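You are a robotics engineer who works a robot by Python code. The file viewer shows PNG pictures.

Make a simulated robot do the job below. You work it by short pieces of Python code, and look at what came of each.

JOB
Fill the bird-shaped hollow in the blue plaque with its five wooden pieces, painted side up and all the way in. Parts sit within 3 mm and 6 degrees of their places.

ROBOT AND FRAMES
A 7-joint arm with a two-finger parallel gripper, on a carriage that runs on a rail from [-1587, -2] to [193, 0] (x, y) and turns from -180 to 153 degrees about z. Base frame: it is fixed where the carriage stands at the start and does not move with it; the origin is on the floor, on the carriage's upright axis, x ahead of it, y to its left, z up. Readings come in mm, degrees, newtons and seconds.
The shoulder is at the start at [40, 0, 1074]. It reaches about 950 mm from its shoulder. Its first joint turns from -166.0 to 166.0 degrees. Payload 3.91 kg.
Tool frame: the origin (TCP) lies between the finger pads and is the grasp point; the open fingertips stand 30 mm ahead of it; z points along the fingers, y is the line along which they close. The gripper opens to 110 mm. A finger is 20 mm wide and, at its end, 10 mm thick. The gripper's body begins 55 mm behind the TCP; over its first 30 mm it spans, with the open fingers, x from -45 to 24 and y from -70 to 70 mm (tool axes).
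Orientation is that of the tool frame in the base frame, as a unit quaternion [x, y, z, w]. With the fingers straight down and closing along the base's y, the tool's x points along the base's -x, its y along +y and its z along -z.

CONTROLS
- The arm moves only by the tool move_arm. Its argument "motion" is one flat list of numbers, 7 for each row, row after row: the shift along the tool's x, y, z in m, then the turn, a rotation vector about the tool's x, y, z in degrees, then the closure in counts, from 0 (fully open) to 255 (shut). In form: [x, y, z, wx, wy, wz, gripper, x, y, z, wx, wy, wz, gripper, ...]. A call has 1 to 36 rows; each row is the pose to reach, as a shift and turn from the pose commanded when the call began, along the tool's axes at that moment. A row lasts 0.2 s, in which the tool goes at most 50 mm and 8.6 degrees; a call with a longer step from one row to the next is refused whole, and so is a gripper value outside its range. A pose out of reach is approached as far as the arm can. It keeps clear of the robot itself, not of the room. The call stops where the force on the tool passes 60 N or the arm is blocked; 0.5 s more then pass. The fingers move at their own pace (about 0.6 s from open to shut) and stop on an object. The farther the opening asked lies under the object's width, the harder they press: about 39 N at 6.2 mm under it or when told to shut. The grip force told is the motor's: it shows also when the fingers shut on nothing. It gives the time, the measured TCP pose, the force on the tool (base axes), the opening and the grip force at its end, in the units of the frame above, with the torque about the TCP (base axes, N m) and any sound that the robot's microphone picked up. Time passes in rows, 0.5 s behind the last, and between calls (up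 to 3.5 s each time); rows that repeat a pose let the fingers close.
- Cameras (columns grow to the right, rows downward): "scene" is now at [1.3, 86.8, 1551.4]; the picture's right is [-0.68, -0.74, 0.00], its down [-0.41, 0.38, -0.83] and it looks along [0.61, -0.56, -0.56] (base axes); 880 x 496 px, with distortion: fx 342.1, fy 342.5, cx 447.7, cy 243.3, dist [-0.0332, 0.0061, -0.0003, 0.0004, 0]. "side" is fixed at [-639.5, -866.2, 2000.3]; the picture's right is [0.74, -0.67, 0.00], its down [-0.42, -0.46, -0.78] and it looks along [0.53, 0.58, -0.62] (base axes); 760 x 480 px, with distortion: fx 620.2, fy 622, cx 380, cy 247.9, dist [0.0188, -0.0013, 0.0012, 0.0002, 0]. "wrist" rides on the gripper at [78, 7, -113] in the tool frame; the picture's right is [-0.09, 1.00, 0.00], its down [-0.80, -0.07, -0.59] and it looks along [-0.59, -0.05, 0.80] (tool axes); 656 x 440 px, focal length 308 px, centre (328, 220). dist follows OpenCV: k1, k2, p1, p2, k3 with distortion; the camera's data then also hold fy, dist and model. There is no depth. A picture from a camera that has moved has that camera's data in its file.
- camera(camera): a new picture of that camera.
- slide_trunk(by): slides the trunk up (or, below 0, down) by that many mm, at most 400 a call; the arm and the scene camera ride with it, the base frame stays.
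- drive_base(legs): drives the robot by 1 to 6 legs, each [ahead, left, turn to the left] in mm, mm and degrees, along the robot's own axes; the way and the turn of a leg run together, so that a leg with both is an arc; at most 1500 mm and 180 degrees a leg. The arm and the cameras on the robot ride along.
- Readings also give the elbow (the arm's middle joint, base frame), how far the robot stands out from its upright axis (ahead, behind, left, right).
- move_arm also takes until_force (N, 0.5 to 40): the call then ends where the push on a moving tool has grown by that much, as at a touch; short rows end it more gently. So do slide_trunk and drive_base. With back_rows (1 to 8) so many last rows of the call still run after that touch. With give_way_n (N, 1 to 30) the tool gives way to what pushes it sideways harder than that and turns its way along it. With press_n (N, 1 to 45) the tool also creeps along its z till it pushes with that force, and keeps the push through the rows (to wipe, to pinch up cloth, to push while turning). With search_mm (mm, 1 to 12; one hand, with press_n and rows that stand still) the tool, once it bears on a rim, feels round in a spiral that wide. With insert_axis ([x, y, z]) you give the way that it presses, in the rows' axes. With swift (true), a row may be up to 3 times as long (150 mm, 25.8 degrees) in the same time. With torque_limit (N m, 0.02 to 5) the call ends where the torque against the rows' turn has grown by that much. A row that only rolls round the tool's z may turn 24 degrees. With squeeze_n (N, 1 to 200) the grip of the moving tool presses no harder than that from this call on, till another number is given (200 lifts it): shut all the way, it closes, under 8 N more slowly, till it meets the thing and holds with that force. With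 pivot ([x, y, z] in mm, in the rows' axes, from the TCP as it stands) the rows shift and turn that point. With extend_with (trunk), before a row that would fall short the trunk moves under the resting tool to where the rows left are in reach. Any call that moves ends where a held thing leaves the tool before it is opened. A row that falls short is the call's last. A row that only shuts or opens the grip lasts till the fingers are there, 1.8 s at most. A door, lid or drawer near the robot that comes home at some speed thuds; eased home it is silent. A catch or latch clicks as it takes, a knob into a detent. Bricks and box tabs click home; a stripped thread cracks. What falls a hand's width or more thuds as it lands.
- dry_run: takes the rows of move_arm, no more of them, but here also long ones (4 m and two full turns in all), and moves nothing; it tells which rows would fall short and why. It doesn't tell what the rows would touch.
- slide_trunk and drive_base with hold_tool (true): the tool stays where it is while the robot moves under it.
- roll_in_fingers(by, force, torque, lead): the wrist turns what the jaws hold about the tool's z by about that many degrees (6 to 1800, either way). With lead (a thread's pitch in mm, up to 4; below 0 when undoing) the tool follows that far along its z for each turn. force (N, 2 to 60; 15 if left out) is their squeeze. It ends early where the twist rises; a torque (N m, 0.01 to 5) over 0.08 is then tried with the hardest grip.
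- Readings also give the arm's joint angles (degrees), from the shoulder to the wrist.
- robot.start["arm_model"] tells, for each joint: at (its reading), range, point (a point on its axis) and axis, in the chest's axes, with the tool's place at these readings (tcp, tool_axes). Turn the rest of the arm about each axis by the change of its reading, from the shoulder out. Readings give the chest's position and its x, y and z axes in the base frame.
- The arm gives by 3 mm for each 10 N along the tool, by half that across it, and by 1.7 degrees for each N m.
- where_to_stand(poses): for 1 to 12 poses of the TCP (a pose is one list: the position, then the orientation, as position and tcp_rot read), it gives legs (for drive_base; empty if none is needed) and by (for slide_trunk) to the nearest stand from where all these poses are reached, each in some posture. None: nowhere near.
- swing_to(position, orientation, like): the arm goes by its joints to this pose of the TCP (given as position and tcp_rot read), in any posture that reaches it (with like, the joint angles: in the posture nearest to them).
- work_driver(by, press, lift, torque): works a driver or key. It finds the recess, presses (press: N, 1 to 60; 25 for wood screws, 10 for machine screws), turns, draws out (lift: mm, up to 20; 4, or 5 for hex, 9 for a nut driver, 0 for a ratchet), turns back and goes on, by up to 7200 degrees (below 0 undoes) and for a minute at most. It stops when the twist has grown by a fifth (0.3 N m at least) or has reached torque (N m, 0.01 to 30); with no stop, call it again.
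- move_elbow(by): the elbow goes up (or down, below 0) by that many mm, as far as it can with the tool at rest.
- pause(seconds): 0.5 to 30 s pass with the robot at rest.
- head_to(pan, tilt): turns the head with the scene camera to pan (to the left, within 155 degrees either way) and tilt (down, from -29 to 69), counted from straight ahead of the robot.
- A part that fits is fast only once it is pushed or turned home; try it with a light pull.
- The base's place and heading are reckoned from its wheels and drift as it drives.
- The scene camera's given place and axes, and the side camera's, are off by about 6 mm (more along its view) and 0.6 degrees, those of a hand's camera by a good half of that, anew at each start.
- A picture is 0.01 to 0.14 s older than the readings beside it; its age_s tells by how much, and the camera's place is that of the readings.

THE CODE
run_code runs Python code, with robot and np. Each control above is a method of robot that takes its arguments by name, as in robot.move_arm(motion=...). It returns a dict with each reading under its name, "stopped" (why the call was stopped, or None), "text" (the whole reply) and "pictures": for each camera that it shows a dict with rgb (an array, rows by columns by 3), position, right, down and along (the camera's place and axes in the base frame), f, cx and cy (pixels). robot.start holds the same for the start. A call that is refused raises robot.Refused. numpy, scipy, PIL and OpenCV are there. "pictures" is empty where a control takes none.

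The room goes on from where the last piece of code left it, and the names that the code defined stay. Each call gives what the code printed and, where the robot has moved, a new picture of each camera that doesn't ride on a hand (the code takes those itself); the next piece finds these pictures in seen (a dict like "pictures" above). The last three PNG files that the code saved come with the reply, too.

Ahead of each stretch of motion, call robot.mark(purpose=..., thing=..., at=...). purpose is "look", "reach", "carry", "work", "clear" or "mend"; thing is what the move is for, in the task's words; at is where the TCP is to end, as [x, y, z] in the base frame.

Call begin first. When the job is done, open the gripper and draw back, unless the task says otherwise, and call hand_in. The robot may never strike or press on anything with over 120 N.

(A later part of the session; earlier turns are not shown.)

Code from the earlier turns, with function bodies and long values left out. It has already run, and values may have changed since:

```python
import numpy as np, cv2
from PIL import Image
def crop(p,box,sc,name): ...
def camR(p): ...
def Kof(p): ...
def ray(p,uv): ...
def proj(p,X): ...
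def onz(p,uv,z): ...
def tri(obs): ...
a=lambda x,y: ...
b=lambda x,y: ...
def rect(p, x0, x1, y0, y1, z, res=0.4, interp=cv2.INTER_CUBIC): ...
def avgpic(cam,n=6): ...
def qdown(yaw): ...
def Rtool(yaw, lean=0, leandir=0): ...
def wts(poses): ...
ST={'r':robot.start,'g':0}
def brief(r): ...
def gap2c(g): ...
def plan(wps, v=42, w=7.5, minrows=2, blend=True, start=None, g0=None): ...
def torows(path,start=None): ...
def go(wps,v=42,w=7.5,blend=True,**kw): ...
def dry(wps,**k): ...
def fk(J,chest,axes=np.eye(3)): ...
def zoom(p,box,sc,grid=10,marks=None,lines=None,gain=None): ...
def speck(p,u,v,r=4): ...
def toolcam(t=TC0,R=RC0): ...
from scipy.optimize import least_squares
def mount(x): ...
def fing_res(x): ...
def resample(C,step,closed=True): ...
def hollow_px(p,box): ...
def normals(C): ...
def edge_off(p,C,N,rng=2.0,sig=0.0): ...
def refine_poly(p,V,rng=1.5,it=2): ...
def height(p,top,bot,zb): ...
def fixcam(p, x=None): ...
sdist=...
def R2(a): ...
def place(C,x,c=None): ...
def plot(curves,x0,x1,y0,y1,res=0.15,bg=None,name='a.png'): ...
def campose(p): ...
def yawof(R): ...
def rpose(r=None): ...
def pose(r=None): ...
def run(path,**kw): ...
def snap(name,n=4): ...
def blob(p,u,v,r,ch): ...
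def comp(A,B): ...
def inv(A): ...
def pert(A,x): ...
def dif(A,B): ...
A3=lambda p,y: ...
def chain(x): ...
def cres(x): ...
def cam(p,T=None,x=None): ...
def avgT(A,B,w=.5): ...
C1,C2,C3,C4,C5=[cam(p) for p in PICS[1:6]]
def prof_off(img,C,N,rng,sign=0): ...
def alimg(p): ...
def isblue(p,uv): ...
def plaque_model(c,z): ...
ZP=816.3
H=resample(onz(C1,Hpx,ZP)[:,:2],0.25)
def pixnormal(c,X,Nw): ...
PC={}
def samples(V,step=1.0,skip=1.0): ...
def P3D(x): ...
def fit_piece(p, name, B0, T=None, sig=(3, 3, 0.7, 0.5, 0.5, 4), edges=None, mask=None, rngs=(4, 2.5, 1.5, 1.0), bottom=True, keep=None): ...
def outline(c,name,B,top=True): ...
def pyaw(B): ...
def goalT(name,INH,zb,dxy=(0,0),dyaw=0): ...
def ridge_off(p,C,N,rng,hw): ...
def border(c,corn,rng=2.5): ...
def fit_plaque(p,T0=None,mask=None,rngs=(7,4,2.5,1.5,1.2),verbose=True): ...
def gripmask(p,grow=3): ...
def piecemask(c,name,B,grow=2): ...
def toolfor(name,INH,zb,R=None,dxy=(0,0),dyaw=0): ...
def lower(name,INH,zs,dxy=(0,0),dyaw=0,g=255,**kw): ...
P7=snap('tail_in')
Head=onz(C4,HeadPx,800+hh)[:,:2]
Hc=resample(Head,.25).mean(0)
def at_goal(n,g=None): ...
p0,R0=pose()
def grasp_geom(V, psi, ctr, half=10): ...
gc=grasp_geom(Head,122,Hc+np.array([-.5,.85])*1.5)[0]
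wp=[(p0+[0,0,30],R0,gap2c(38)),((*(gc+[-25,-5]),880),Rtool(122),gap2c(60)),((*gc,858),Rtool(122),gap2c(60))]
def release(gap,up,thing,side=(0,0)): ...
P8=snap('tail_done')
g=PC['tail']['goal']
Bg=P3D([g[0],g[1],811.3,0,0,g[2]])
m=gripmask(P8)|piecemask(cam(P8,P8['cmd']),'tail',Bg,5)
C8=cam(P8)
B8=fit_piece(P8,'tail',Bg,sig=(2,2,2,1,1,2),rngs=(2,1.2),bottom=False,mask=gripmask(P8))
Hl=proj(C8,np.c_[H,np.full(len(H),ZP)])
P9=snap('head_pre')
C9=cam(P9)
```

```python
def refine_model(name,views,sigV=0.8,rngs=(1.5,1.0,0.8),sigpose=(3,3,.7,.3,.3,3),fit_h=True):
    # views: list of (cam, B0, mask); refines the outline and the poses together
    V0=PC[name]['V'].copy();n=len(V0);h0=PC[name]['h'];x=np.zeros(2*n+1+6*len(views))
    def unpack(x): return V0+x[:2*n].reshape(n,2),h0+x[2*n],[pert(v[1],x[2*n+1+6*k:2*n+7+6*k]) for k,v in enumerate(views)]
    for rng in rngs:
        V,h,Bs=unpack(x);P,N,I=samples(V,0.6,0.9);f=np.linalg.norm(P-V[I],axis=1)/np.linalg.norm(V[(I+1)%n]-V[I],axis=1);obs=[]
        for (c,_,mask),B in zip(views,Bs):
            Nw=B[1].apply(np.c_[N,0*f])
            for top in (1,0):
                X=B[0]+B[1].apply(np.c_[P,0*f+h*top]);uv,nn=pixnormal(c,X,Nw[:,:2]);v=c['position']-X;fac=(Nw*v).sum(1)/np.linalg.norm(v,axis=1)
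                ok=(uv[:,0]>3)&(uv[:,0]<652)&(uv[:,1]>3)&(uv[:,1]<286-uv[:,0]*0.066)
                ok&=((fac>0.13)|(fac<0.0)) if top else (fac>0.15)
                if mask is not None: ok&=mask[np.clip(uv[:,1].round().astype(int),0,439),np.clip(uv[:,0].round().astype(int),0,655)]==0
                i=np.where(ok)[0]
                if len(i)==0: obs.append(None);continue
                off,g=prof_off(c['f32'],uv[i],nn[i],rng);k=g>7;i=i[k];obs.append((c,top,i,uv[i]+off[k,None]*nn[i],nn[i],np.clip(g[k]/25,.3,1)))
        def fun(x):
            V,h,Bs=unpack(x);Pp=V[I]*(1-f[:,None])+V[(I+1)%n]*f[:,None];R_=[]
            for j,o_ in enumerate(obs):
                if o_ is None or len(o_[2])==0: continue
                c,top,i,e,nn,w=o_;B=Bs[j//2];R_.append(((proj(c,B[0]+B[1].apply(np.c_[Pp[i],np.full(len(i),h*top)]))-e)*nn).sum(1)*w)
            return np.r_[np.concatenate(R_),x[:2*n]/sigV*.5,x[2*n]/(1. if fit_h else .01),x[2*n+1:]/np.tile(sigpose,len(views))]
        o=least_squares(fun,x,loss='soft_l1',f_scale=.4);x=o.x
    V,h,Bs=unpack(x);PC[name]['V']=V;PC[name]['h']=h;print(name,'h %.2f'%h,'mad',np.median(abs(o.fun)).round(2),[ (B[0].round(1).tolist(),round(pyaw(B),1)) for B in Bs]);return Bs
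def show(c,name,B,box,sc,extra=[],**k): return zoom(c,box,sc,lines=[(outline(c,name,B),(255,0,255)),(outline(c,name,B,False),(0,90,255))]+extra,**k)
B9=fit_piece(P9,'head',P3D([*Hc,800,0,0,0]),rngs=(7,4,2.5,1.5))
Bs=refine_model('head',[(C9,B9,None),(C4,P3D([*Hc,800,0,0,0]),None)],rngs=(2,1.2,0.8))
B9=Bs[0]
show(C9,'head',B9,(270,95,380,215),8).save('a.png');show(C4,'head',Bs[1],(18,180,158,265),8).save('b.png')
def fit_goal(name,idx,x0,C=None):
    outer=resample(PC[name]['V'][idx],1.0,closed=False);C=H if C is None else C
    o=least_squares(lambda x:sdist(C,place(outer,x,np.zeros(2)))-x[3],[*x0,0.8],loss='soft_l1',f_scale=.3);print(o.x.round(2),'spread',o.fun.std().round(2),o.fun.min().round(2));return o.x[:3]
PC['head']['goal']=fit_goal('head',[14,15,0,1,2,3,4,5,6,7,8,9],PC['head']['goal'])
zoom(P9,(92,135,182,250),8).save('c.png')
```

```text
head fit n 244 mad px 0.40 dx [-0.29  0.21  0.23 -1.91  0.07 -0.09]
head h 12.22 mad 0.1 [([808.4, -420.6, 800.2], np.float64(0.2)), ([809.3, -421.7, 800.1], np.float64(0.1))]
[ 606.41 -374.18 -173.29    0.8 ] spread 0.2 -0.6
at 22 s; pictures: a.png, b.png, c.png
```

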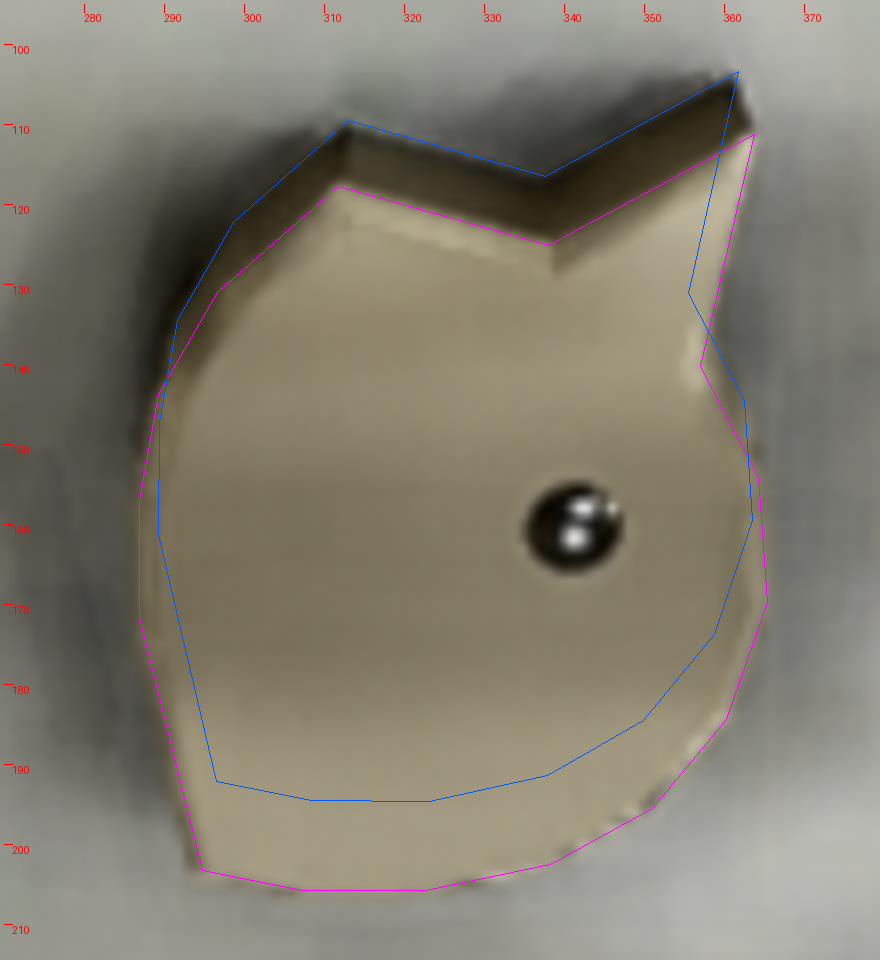

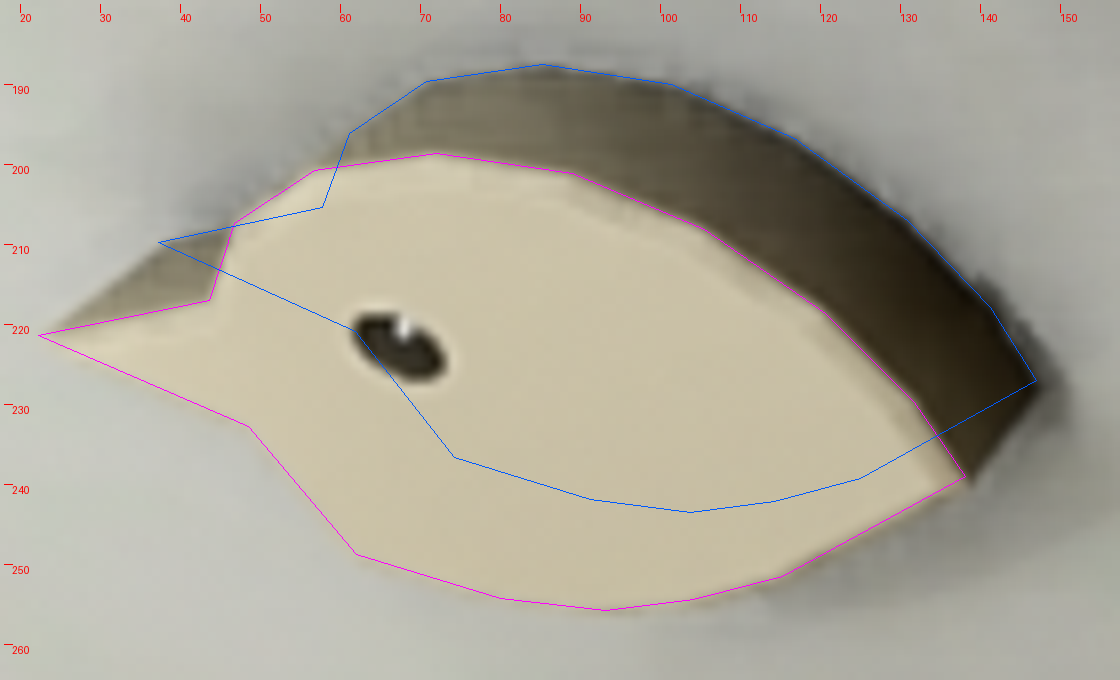

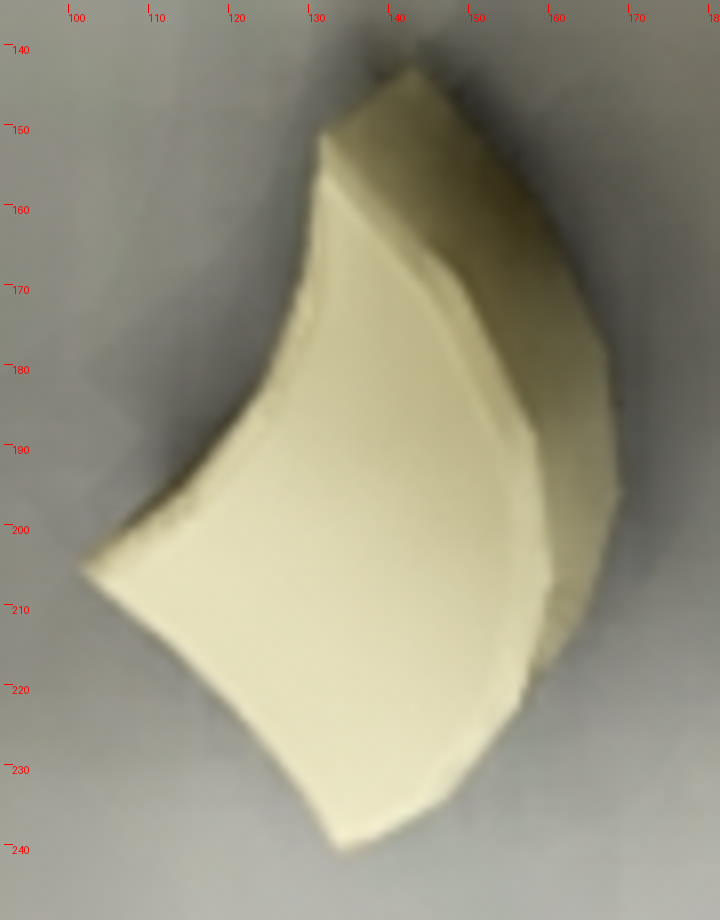

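```python
def world(name,B): return (B[0]+B[1].apply(np.c_[PC[name]['V'],np.zeros(len(PC[name]['V']))]))[:,:2]
Hd=world('head',B9)
for psi in (112,116,118,120,122,124): print(psi,grasp_geom(Hd,psi,B9[0][:2]+np.array([-.5,.85])*1.5))
psi=119;gc=grasp_geom(Hd,psi,B9[0][:2]+np.array([-.5,.85])*1.5)[0]
ST['cmd']=P9['T']
def grab(G,R,gap,thing,sq=22,v=15):
    robot.mark(purpose='reach',thing=thing,at=[float(x) for x in G])
    G=np.array(G,float);path=plan([(G,R,gap2c(gap))],v=v)
    return run(path+[(G,R,gap2c(gap)),(G,R,255)],squeeze_n=sq)
grab((*gc,835.8),Rtool(psi),56,'grey head piece')
P10=snap('head_grip');P10['T']=avgT(P10['cmd'],campose(P10),.3);C10=cam(P10)
B10=fit_piece(P10,'head',B9,mask=gripmask(P10,1),sig=(3,3,.7,.3,.3,4))
show(C10,'head',B10,(260,105,395,245),7).save('a.png')
INH=comp(inv(P10['T']),B10);print(INH[0].round(2))
```

```text
112 (array([ 807.81999328, -419.2907685 ]), np.float64(42.996847406108145), (np.float64(-0.6), np.float64(2.5)), (np.float64(-5.0), np.float64(6.4)))
116 (array([ 807.99514995, -419.19172432]), np.float64(43.18901108031616), (np.float64(0.1), np.float64(3.4)), (np.float64(-0.3), np.float64(5.7)))
118 (array([ 808.07693461, -419.13338313]), np.float64(43.20663117813564), (np.float64(-0.0), np.float64(3.9)), (np.float64(0.1), np.float64(5.7)))
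120 (array([ 808.15223004, -419.07076094]), np.float64(43.17942046084784), (np.float64(-0.9), np.float64(4.7)), (np.float64(-0.0), np.float64(6.3)))
122 (array([ 808.22535153, -419.00155316]), np.float64(43.1052098985532), (np.float64(-5.0), np.float64(5.2)), (np.float64(-0.2), np.float64(10.0)))
124 (array([ 808.2843074 , -418.93359164]), np.float64(43.02702427781361), (np.float64(-5.0), np.float64(5.7)), (np.float64(-0.8), np.float64(10.0)))
t 23.9 pos [ 807.6 -419.9  834.3] yaw 119.17 z-axis [-2.7e-03 -7.0e-04 -1.0e+00] F [-0.5, -0.8, 0.8] T [-0.03, -0.01, -0.04] gap 42.1 gf 18.8 stopped None J [47.7, 73.7, 32.4, 45.8, -34.0, 67.5, -142.4]
  >> ['mean force: [-0.2, 0.06, 0.04]']
cam-derived [ 807.9 -419.4  834. ] minus cmd [-0.3 -0.3 -1.8] [0.11 0.12 0.37]
head fit n 201 mad px 0.18 dx [-0.04 -0.66 -0.55  0.54 -0.    0.1 ]
[ 2.02  0.72 35.6 ]
at 24 s; pictures: scene, side, w.png, a.png
```

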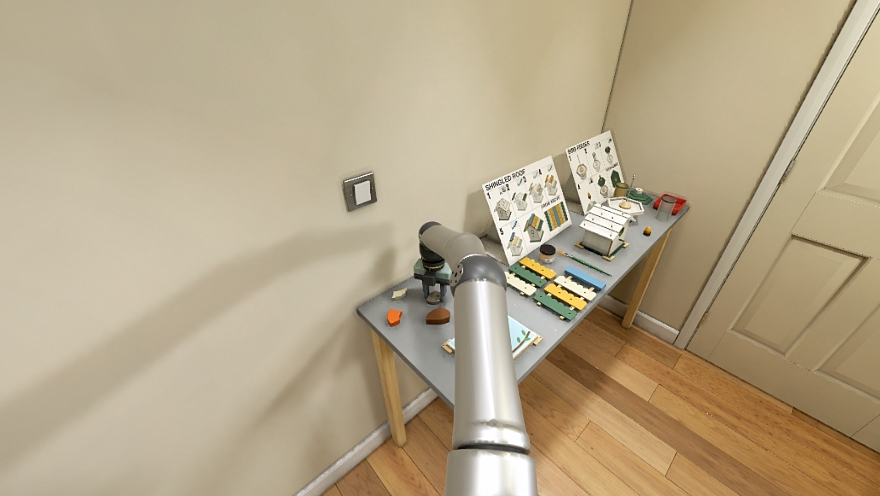

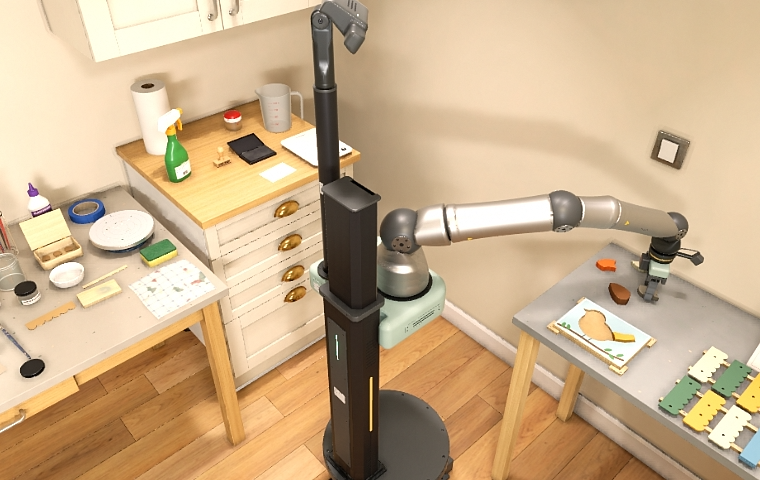

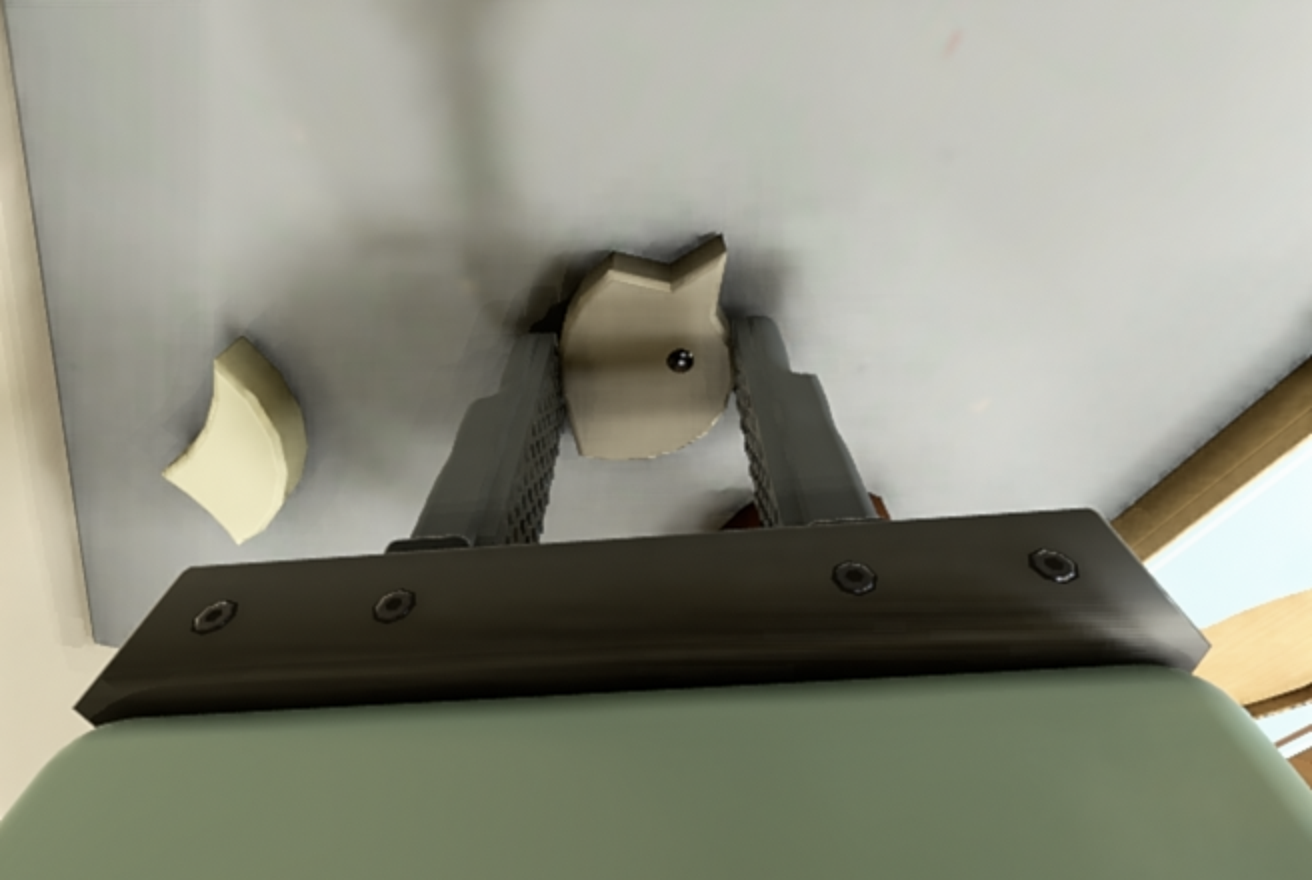

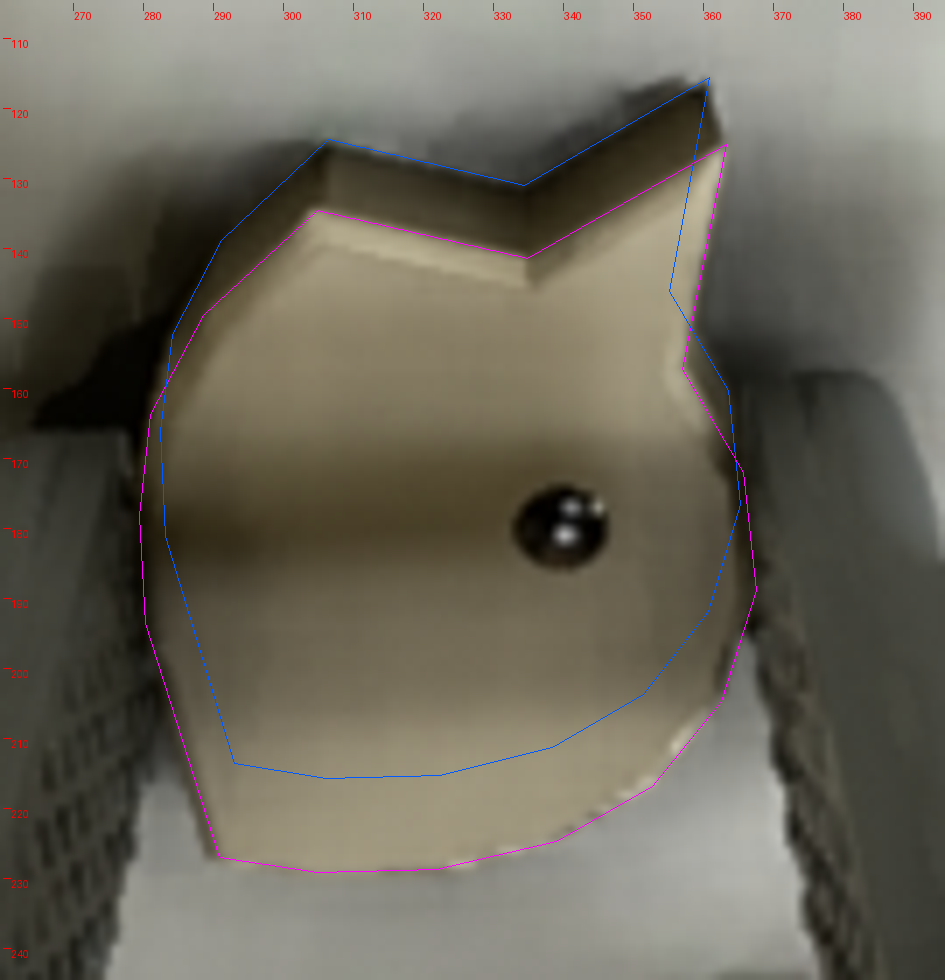

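```python
B10=fit_piece(P10,'head',P3D([*B10[0],0,0,pyaw(B10)]),mask=gripmask(P10,1),sig=(3,3,.5,.05,.05,4),rngs=(1.5,1))
INH=comp(inv(P10['T']),B10);print(INH[0].round(2));ST['cmd']=P10['T']
Th=goalT('head',INH,ZP+5.5);print(Th[0].round(1),yawof(Th[1]))
p0,R0=pose()
mid=(p0+Th[0])/2;mid[2]=882
wp=[(p0+[0,0,42],R0,255),(mid,Rtool((yawof(R0)+yawof(Th[1]))/2),255),(Th[0]+[0,0,20],Th[1],255),(Th[0],Th[1],255)]
t=dry(wp,w=8.2);print(t,len(plan(wp,w=8.2)))
if t.startswith('every'):
    robot.mark(purpose='carry',thing='grey head piece',at=[float(x) for x in Th[0]-[0,0,10]])
    go(wp,w=8.2)
    P11=snap('head_hover')
    def hover_check(p,name,INH,others,box=(255,95,400,250)):
        T0=avgT(p['cmd'],campose(p));c=cam(p,T0);m=gripmask(p)|piecemask(c,name,comp(T0,INH))
        for n in others: m|=piecemask(c,n,PC[n]['B'],6)
        T=fit_plaque(p,T0,mask=m);c=cam(p);B=comp(T,INH)
        Bf=fit_piece(p,name,B,mask=gripmask(p,1),sig=(1,1,.3,.3,.3,2),rngs=(2,1.2))
        print('piece',B[0].round(2),round(pyaw(B),2),'refit',Bf[0].round(2),round(pyaw(Bf),2),'goal',PC[name]['goal'].round(2),'tool',T[0].round(2),T[1].as_matrix()[:,2].round(4))
        ex=[(proj(c,np.c_[H,np.full(len(H),ZP)]),(255,0,0))]+[(outline(c,n,PC[n]['B']),(0,255,0)) for n in others]
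        show(c,name,B,box,6,ex).save('a.png');zoom(p,(80,0,580,290),2,marks=p['used']).save('b.png');return T,Bf
    PC['tail']['B']=P3D([587.35,-471.7,811.8,0,0,118.8])
    T11,B11=hover_check(P11,'head',INH,['tail'])
```

```text
head fit n 189 mad px 0.20 dx [-0.24  0.52 -0.83 -0.01 -0.   -0.07]
[ 1.45  0.68 36.42]
[ 606.7 -375.7  858.2] -54.376199411921064
every row is in reach 25
t 29.4 pos [ 604.6 -373.7  858.8] yaw -54.62 z-axis [-0.001  -0.0062 -1.    ] F [0.2, 1.3, 0.0] T [-0.05, 0.01, -0.04] gap 42.1 gf 19.2 stopped None J [41.9, 42.1, -3.9, 101.8, 3.9, 36.0, 6.5]
cam-derived [ 605.  -372.8  858.6] minus cmd [-1.7  2.9  0.4] [-0.42  0.11 -0.16]
plaque fit n 607 hollow 152 border 141 mad px 0.10 dx [ 1.26  1.21  0.91  0.13  0.01 -0.1 ]
head fit n 193 mad px 0.26 dx [-0.3  -0.3   0.02 -0.97  0.25 -0.61]
piece [ 606.77 -371.58  822.89] -173.47 refit [ 606.46 -371.87  822.91] -174.08 goal [ 606.41 -374.18 -173.29] tool [ 607.07 -373.07  859.32] [-5.0e-04 -2.1e-03 -1.0e+00]
at 29 s; pictures: scene, side, w.png, a.png, b.png
```

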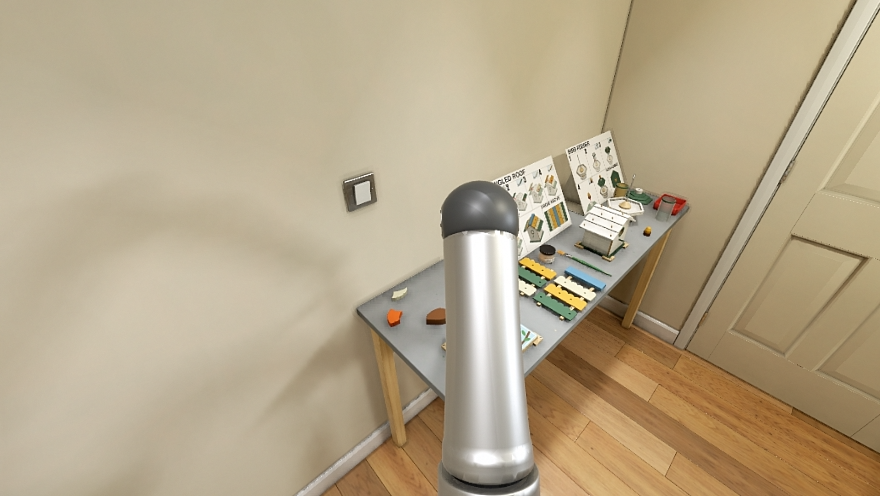

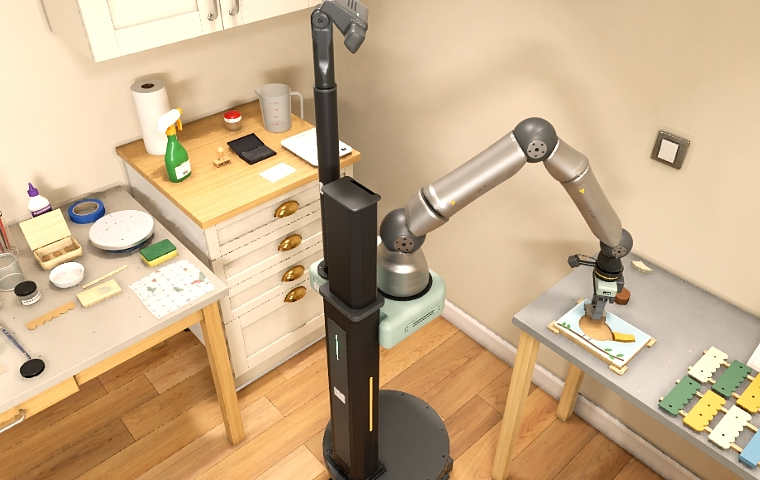

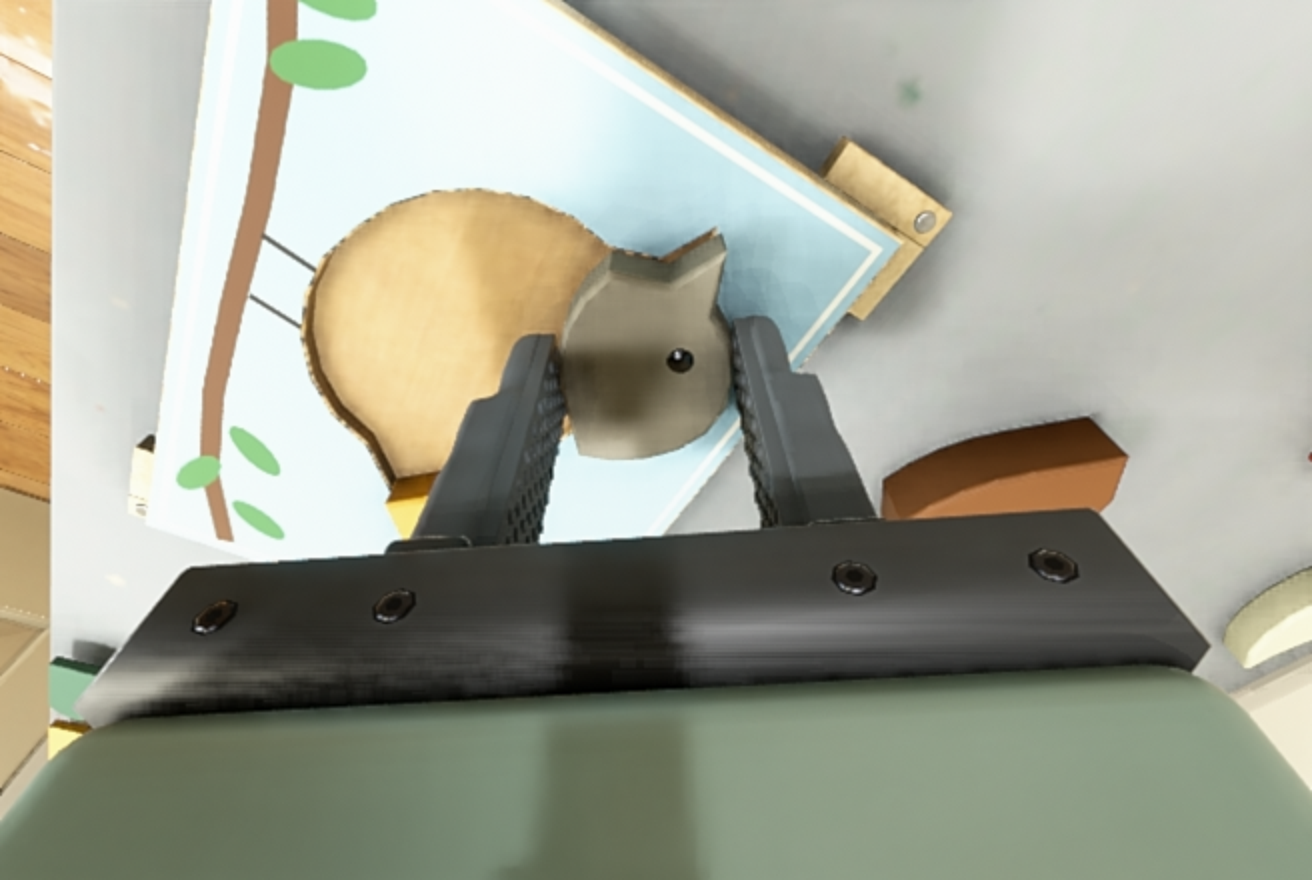

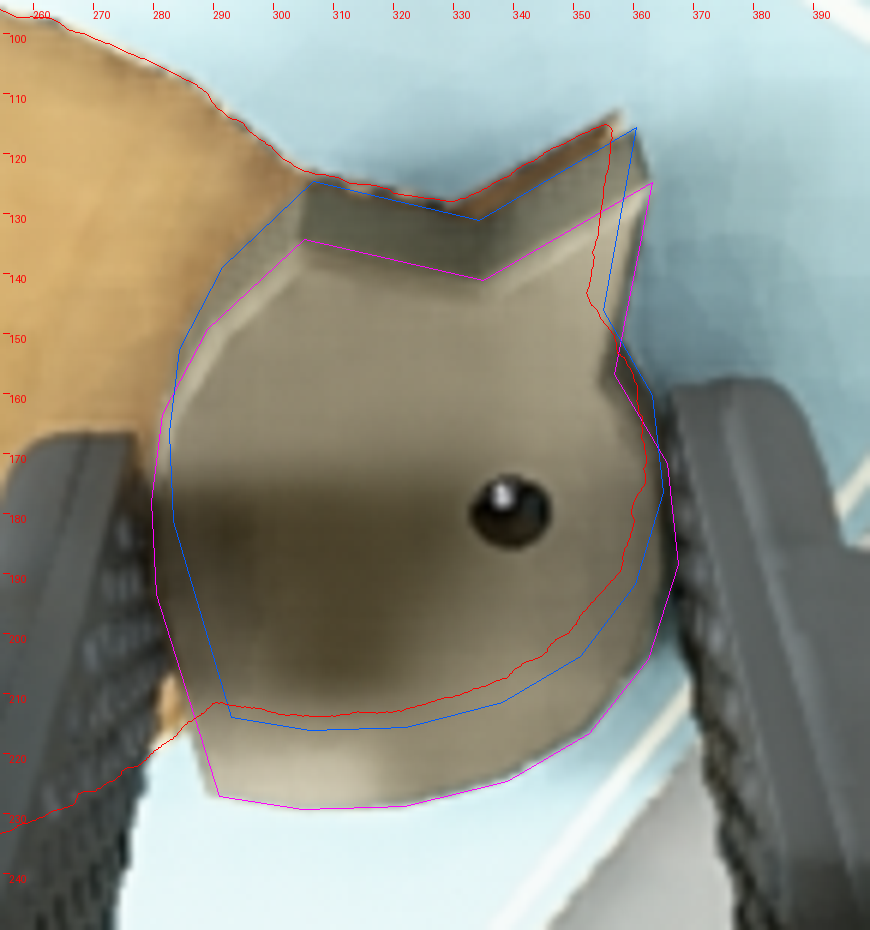

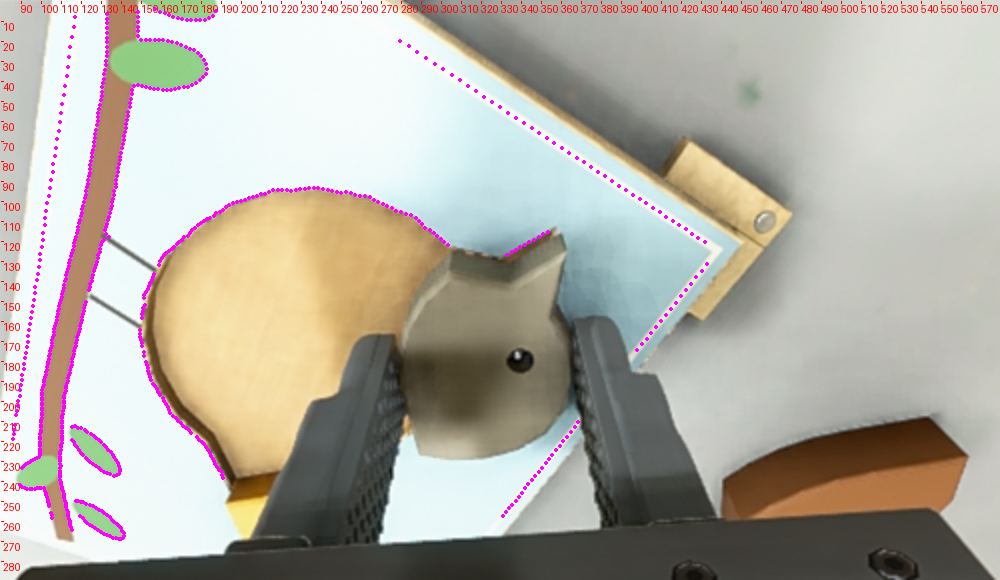

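```python
def flat(B): 
    return P3D([*B[0],0,0,pyaw(B)])
Bm=comp(T11,INH);Bm=P3D([*((Bm[0]+B11[0])/2),0,0,(pyaw(Bm)+pyaw(B11))/2])
v=cam(P11)['position']-Bm[0];Bm=(Bm[0]+v/v[2]*0.3,Bm[1])
INH=comp(inv(T11),Bm);ST['cmd']=T11
r=lower('head',INH,[ZP+5.3,ZP+3.8,ZP+2.4,ZP+1.1,ZP-.2,ZP-1.5,ZP-2.8,ZP-4,ZP-5,ZP-5.8,ZP-6.5,ZP-7,ZP-7],dxy=(-.15,-.05),until_force=5)
P12=snap('head_in')
T12,B12=hover_check(P12,'head',INH,['tail'])
```

```text
t 32.0 pos [ 605.9 -377.1  848.4] yaw -54.00 z-axis [-0.0018 -0.008  -1.    ] F [-0.1, -0.2, 0.4] T [-0.02, -0.01, -0.02] gap 42.1 gf 19.3 stopped stopped in row 11: the force on the tool changed by as much as was asked; the commanded pose now lies on the row's line, as far along as the tool got J [42.3, 43.5, -3.7, 101.2, 3.9, 35.1, 5.7]
  >> ["stopped in row 11: the force on the tool changed by as much as was asked; the commanded pose now lies on the row's line, as far along as the tool got"]
  cmd reset to [ 606.1 -376.3  847.6]
cam-derived [ 606.1 -376.3  847.6] minus cmd [0. 0. 0.] [0. 0. 0.]
plaque fit n 593 hollow 147 border 150 mad px 0.10 dx [ 1.42  0.04  0.89  0.27  0.01 -0.01]
head fit n 194 mad px 0.20 dx [-0.37  0.28  0.79 -0.04  0.38  0.01]
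piece [ 606.95 -374.74  812.33] -173.26 refit [ 606.58 -374.46  813.13] -173.24 goal [ 606.41 -374.18 -173.29] tool [ 607.54 -376.24  848.45] [-0.0017 -0.0016 -1.    ]
at 32 s; pictures: scene, side, w.png, a.png, b.png
```

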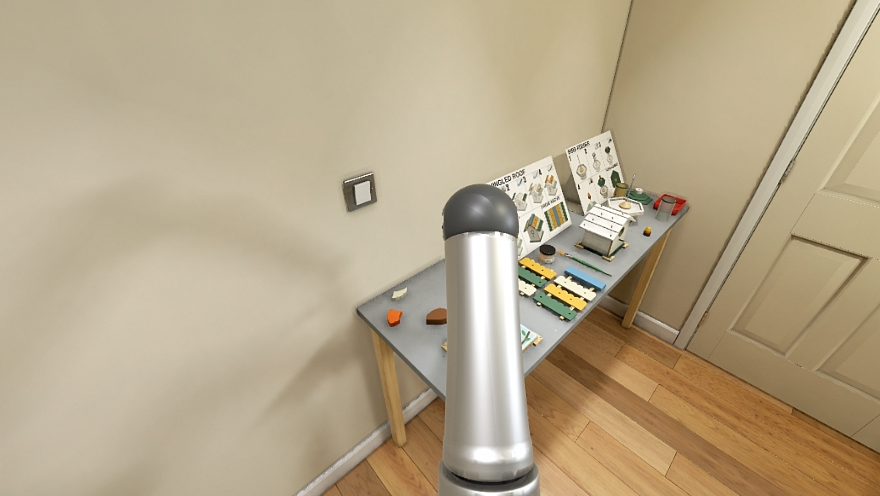

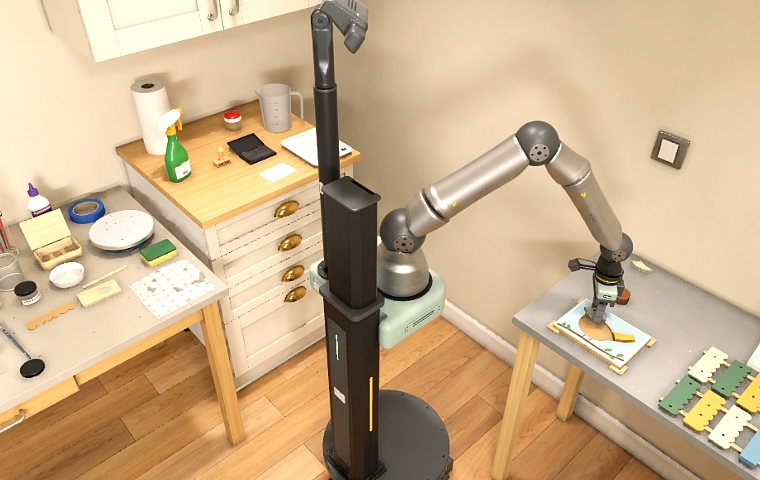

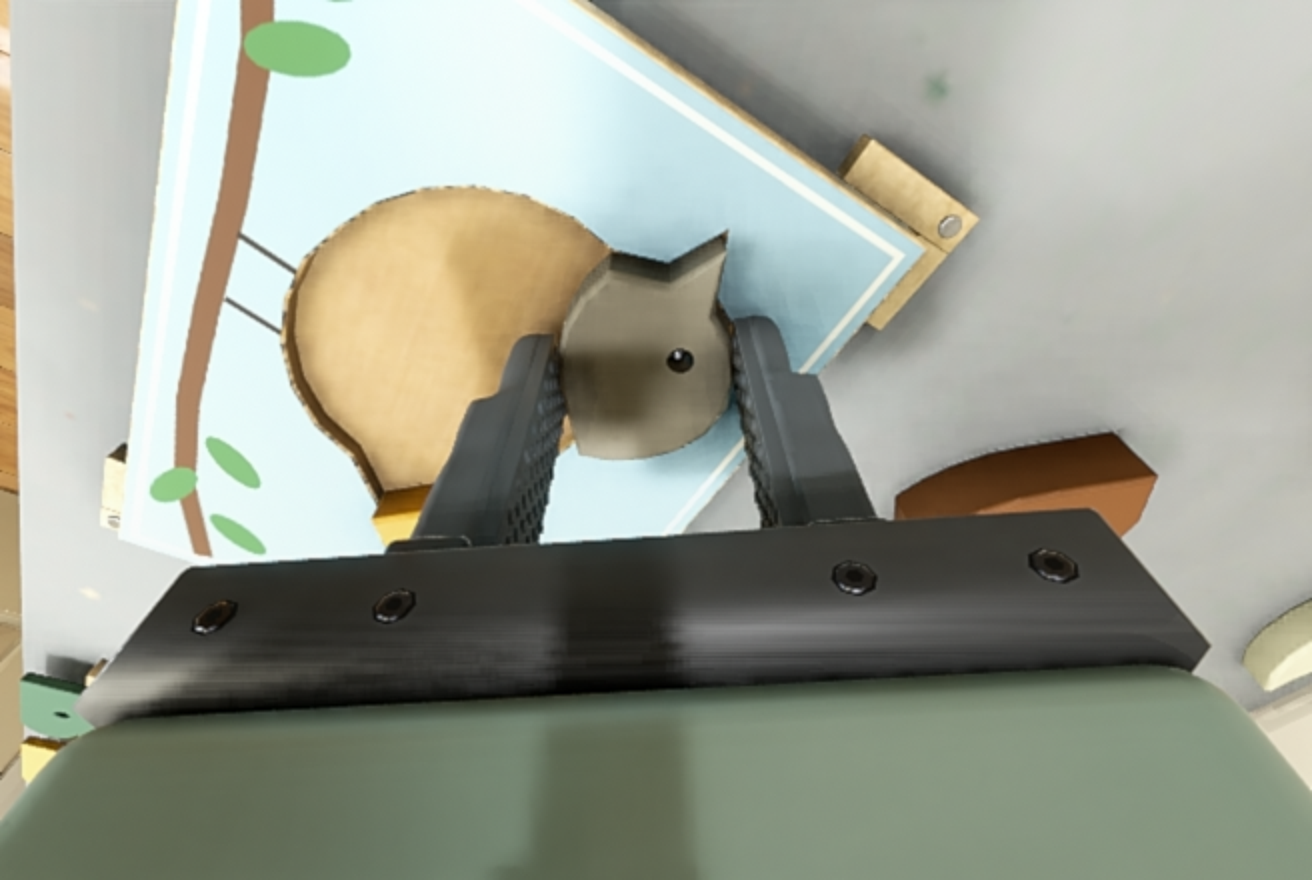

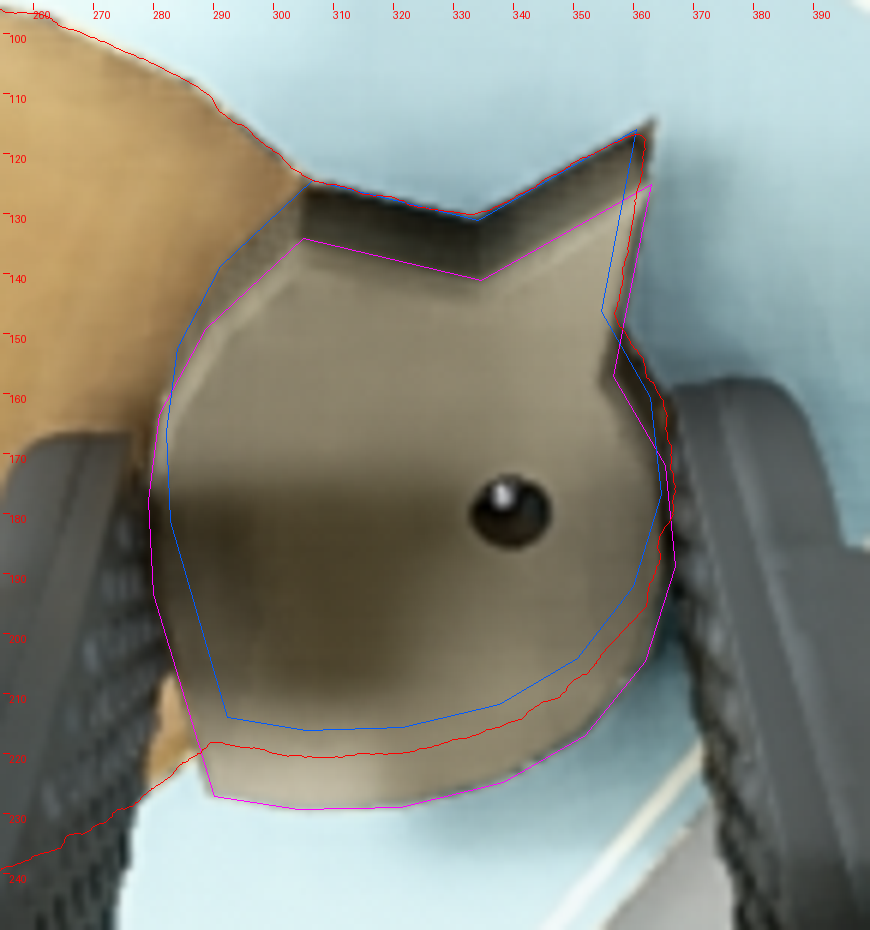

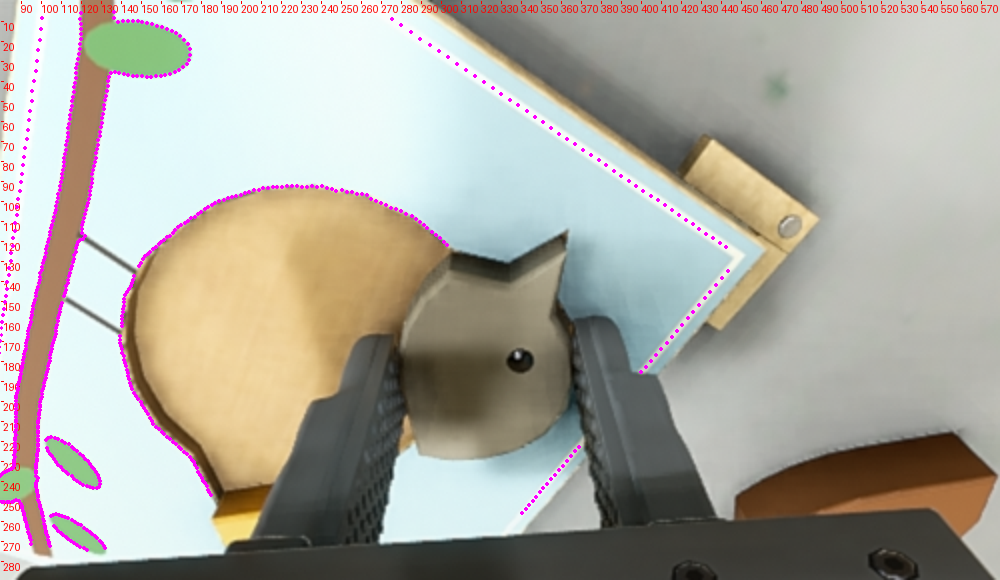

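```python
ST['cmd']=avgT(campose(P12),pert(T12,[-1.3,0,-.7,0,0,0]),0.6)
release(56,32,'grey head piece')
P13=snap('head_done')
def check_placed(p,names,box,sc=6):
    T0=avgT(p['cmd'],campose(p));c=cam(p,T0);m=gripmask(p)
    for n in names: m|=piecemask(c,n,PC[n]['B'],6)
    T=fit_plaque(p,T0,mask=m);c=cam(p);ex=[(proj(c,np.c_[H,np.full(len(H),ZP)]),(255,0,0))];out={}
    for n in names:
        mm=gripmask(p,2)
        try:
            B=fit_piece(p,n,PC[n]['B'],sig=(2,2,1.5,1,1,2),rngs=(2,1.2),bottom=False,mask=mm);out[n]=B
            print('  ',n,B[0].round(2),round(pyaw(B),2),'goal',PC[n]['goal'].round(2));ex.append((outline(c,n,B),(255,0,255)))
        except Exception as e: print(n,'not seen')
    zoom(p,box,sc,lines=ex).save('a.png');return out
PC['head']['B']=P3D([606.6,-374.5,812,0,0,-173.3])
out=check_placed(P13,['head','tail'],(200,70,410,250))
robot.mark(purpose='reach',thing='orange breast piece',at=[833,-277,836])
go([((805,-288,880),Rtool(-48),gap2c(64)),((833,-277,862),Rtool(-48),gap2c(64))])
P14=snap('breast_pre');P14['T']=avgT(P14['cmd'],campose(P14),.6);C14=cam(P14)
zoom(P14,(250,85,410,235),7).save('b.png')
```

```text
t 33.5 pos [ 605.2 -378.1  880.6] yaw -54.00 z-axis [-0.0018 -0.008  -1.    ] F [0.2, 0.4, 0.3] T [-0.03, 0.0, -0.02] gap 56.2 gf 0.0 stopped None J [42.1, 39.9, -4.1, 101.3, 3.7, 38.7, 5.7]
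cam-derived [ 605.7 -376.8  881.3] minus cmd [-0.5 -0.5  1.7] [-0.24  0.02 -0.05]
plaque fit n 588 hollow 146 border 166 mad px 0.10 dx [-0.06 -1.03  1.14  0.19 -0.13  0.09]
head fit n 207 mad px 0.24 dx [-0.76  0.18  0.56  0.29  1.33  0.13]
   head [ 605.84 -374.32  812.56] -173.17 goal [ 606.41 -374.18 -173.29]
tail not seen
t 35.7 pos [ 829.6 -276.7  863. ] yaw -47.80 z-axis [ 0.0065 -0.0051 -1.    ] F [-0.9, -0.6, 0.5] T [0.06, -0.03, 0.01] gap 63.2 gf 0.1 stopped None J [23.0, 57.7, -3.2, 67.9, 3.3, 54.1, 21.0]
cam-derived [ 831.8 -275.6  862.9] minus cmd [-1.2  1.4  0.9] [-0.15 -0.3   0.29]
at 36 s; pictures: scene, side, a.png, w.png, b.png
```

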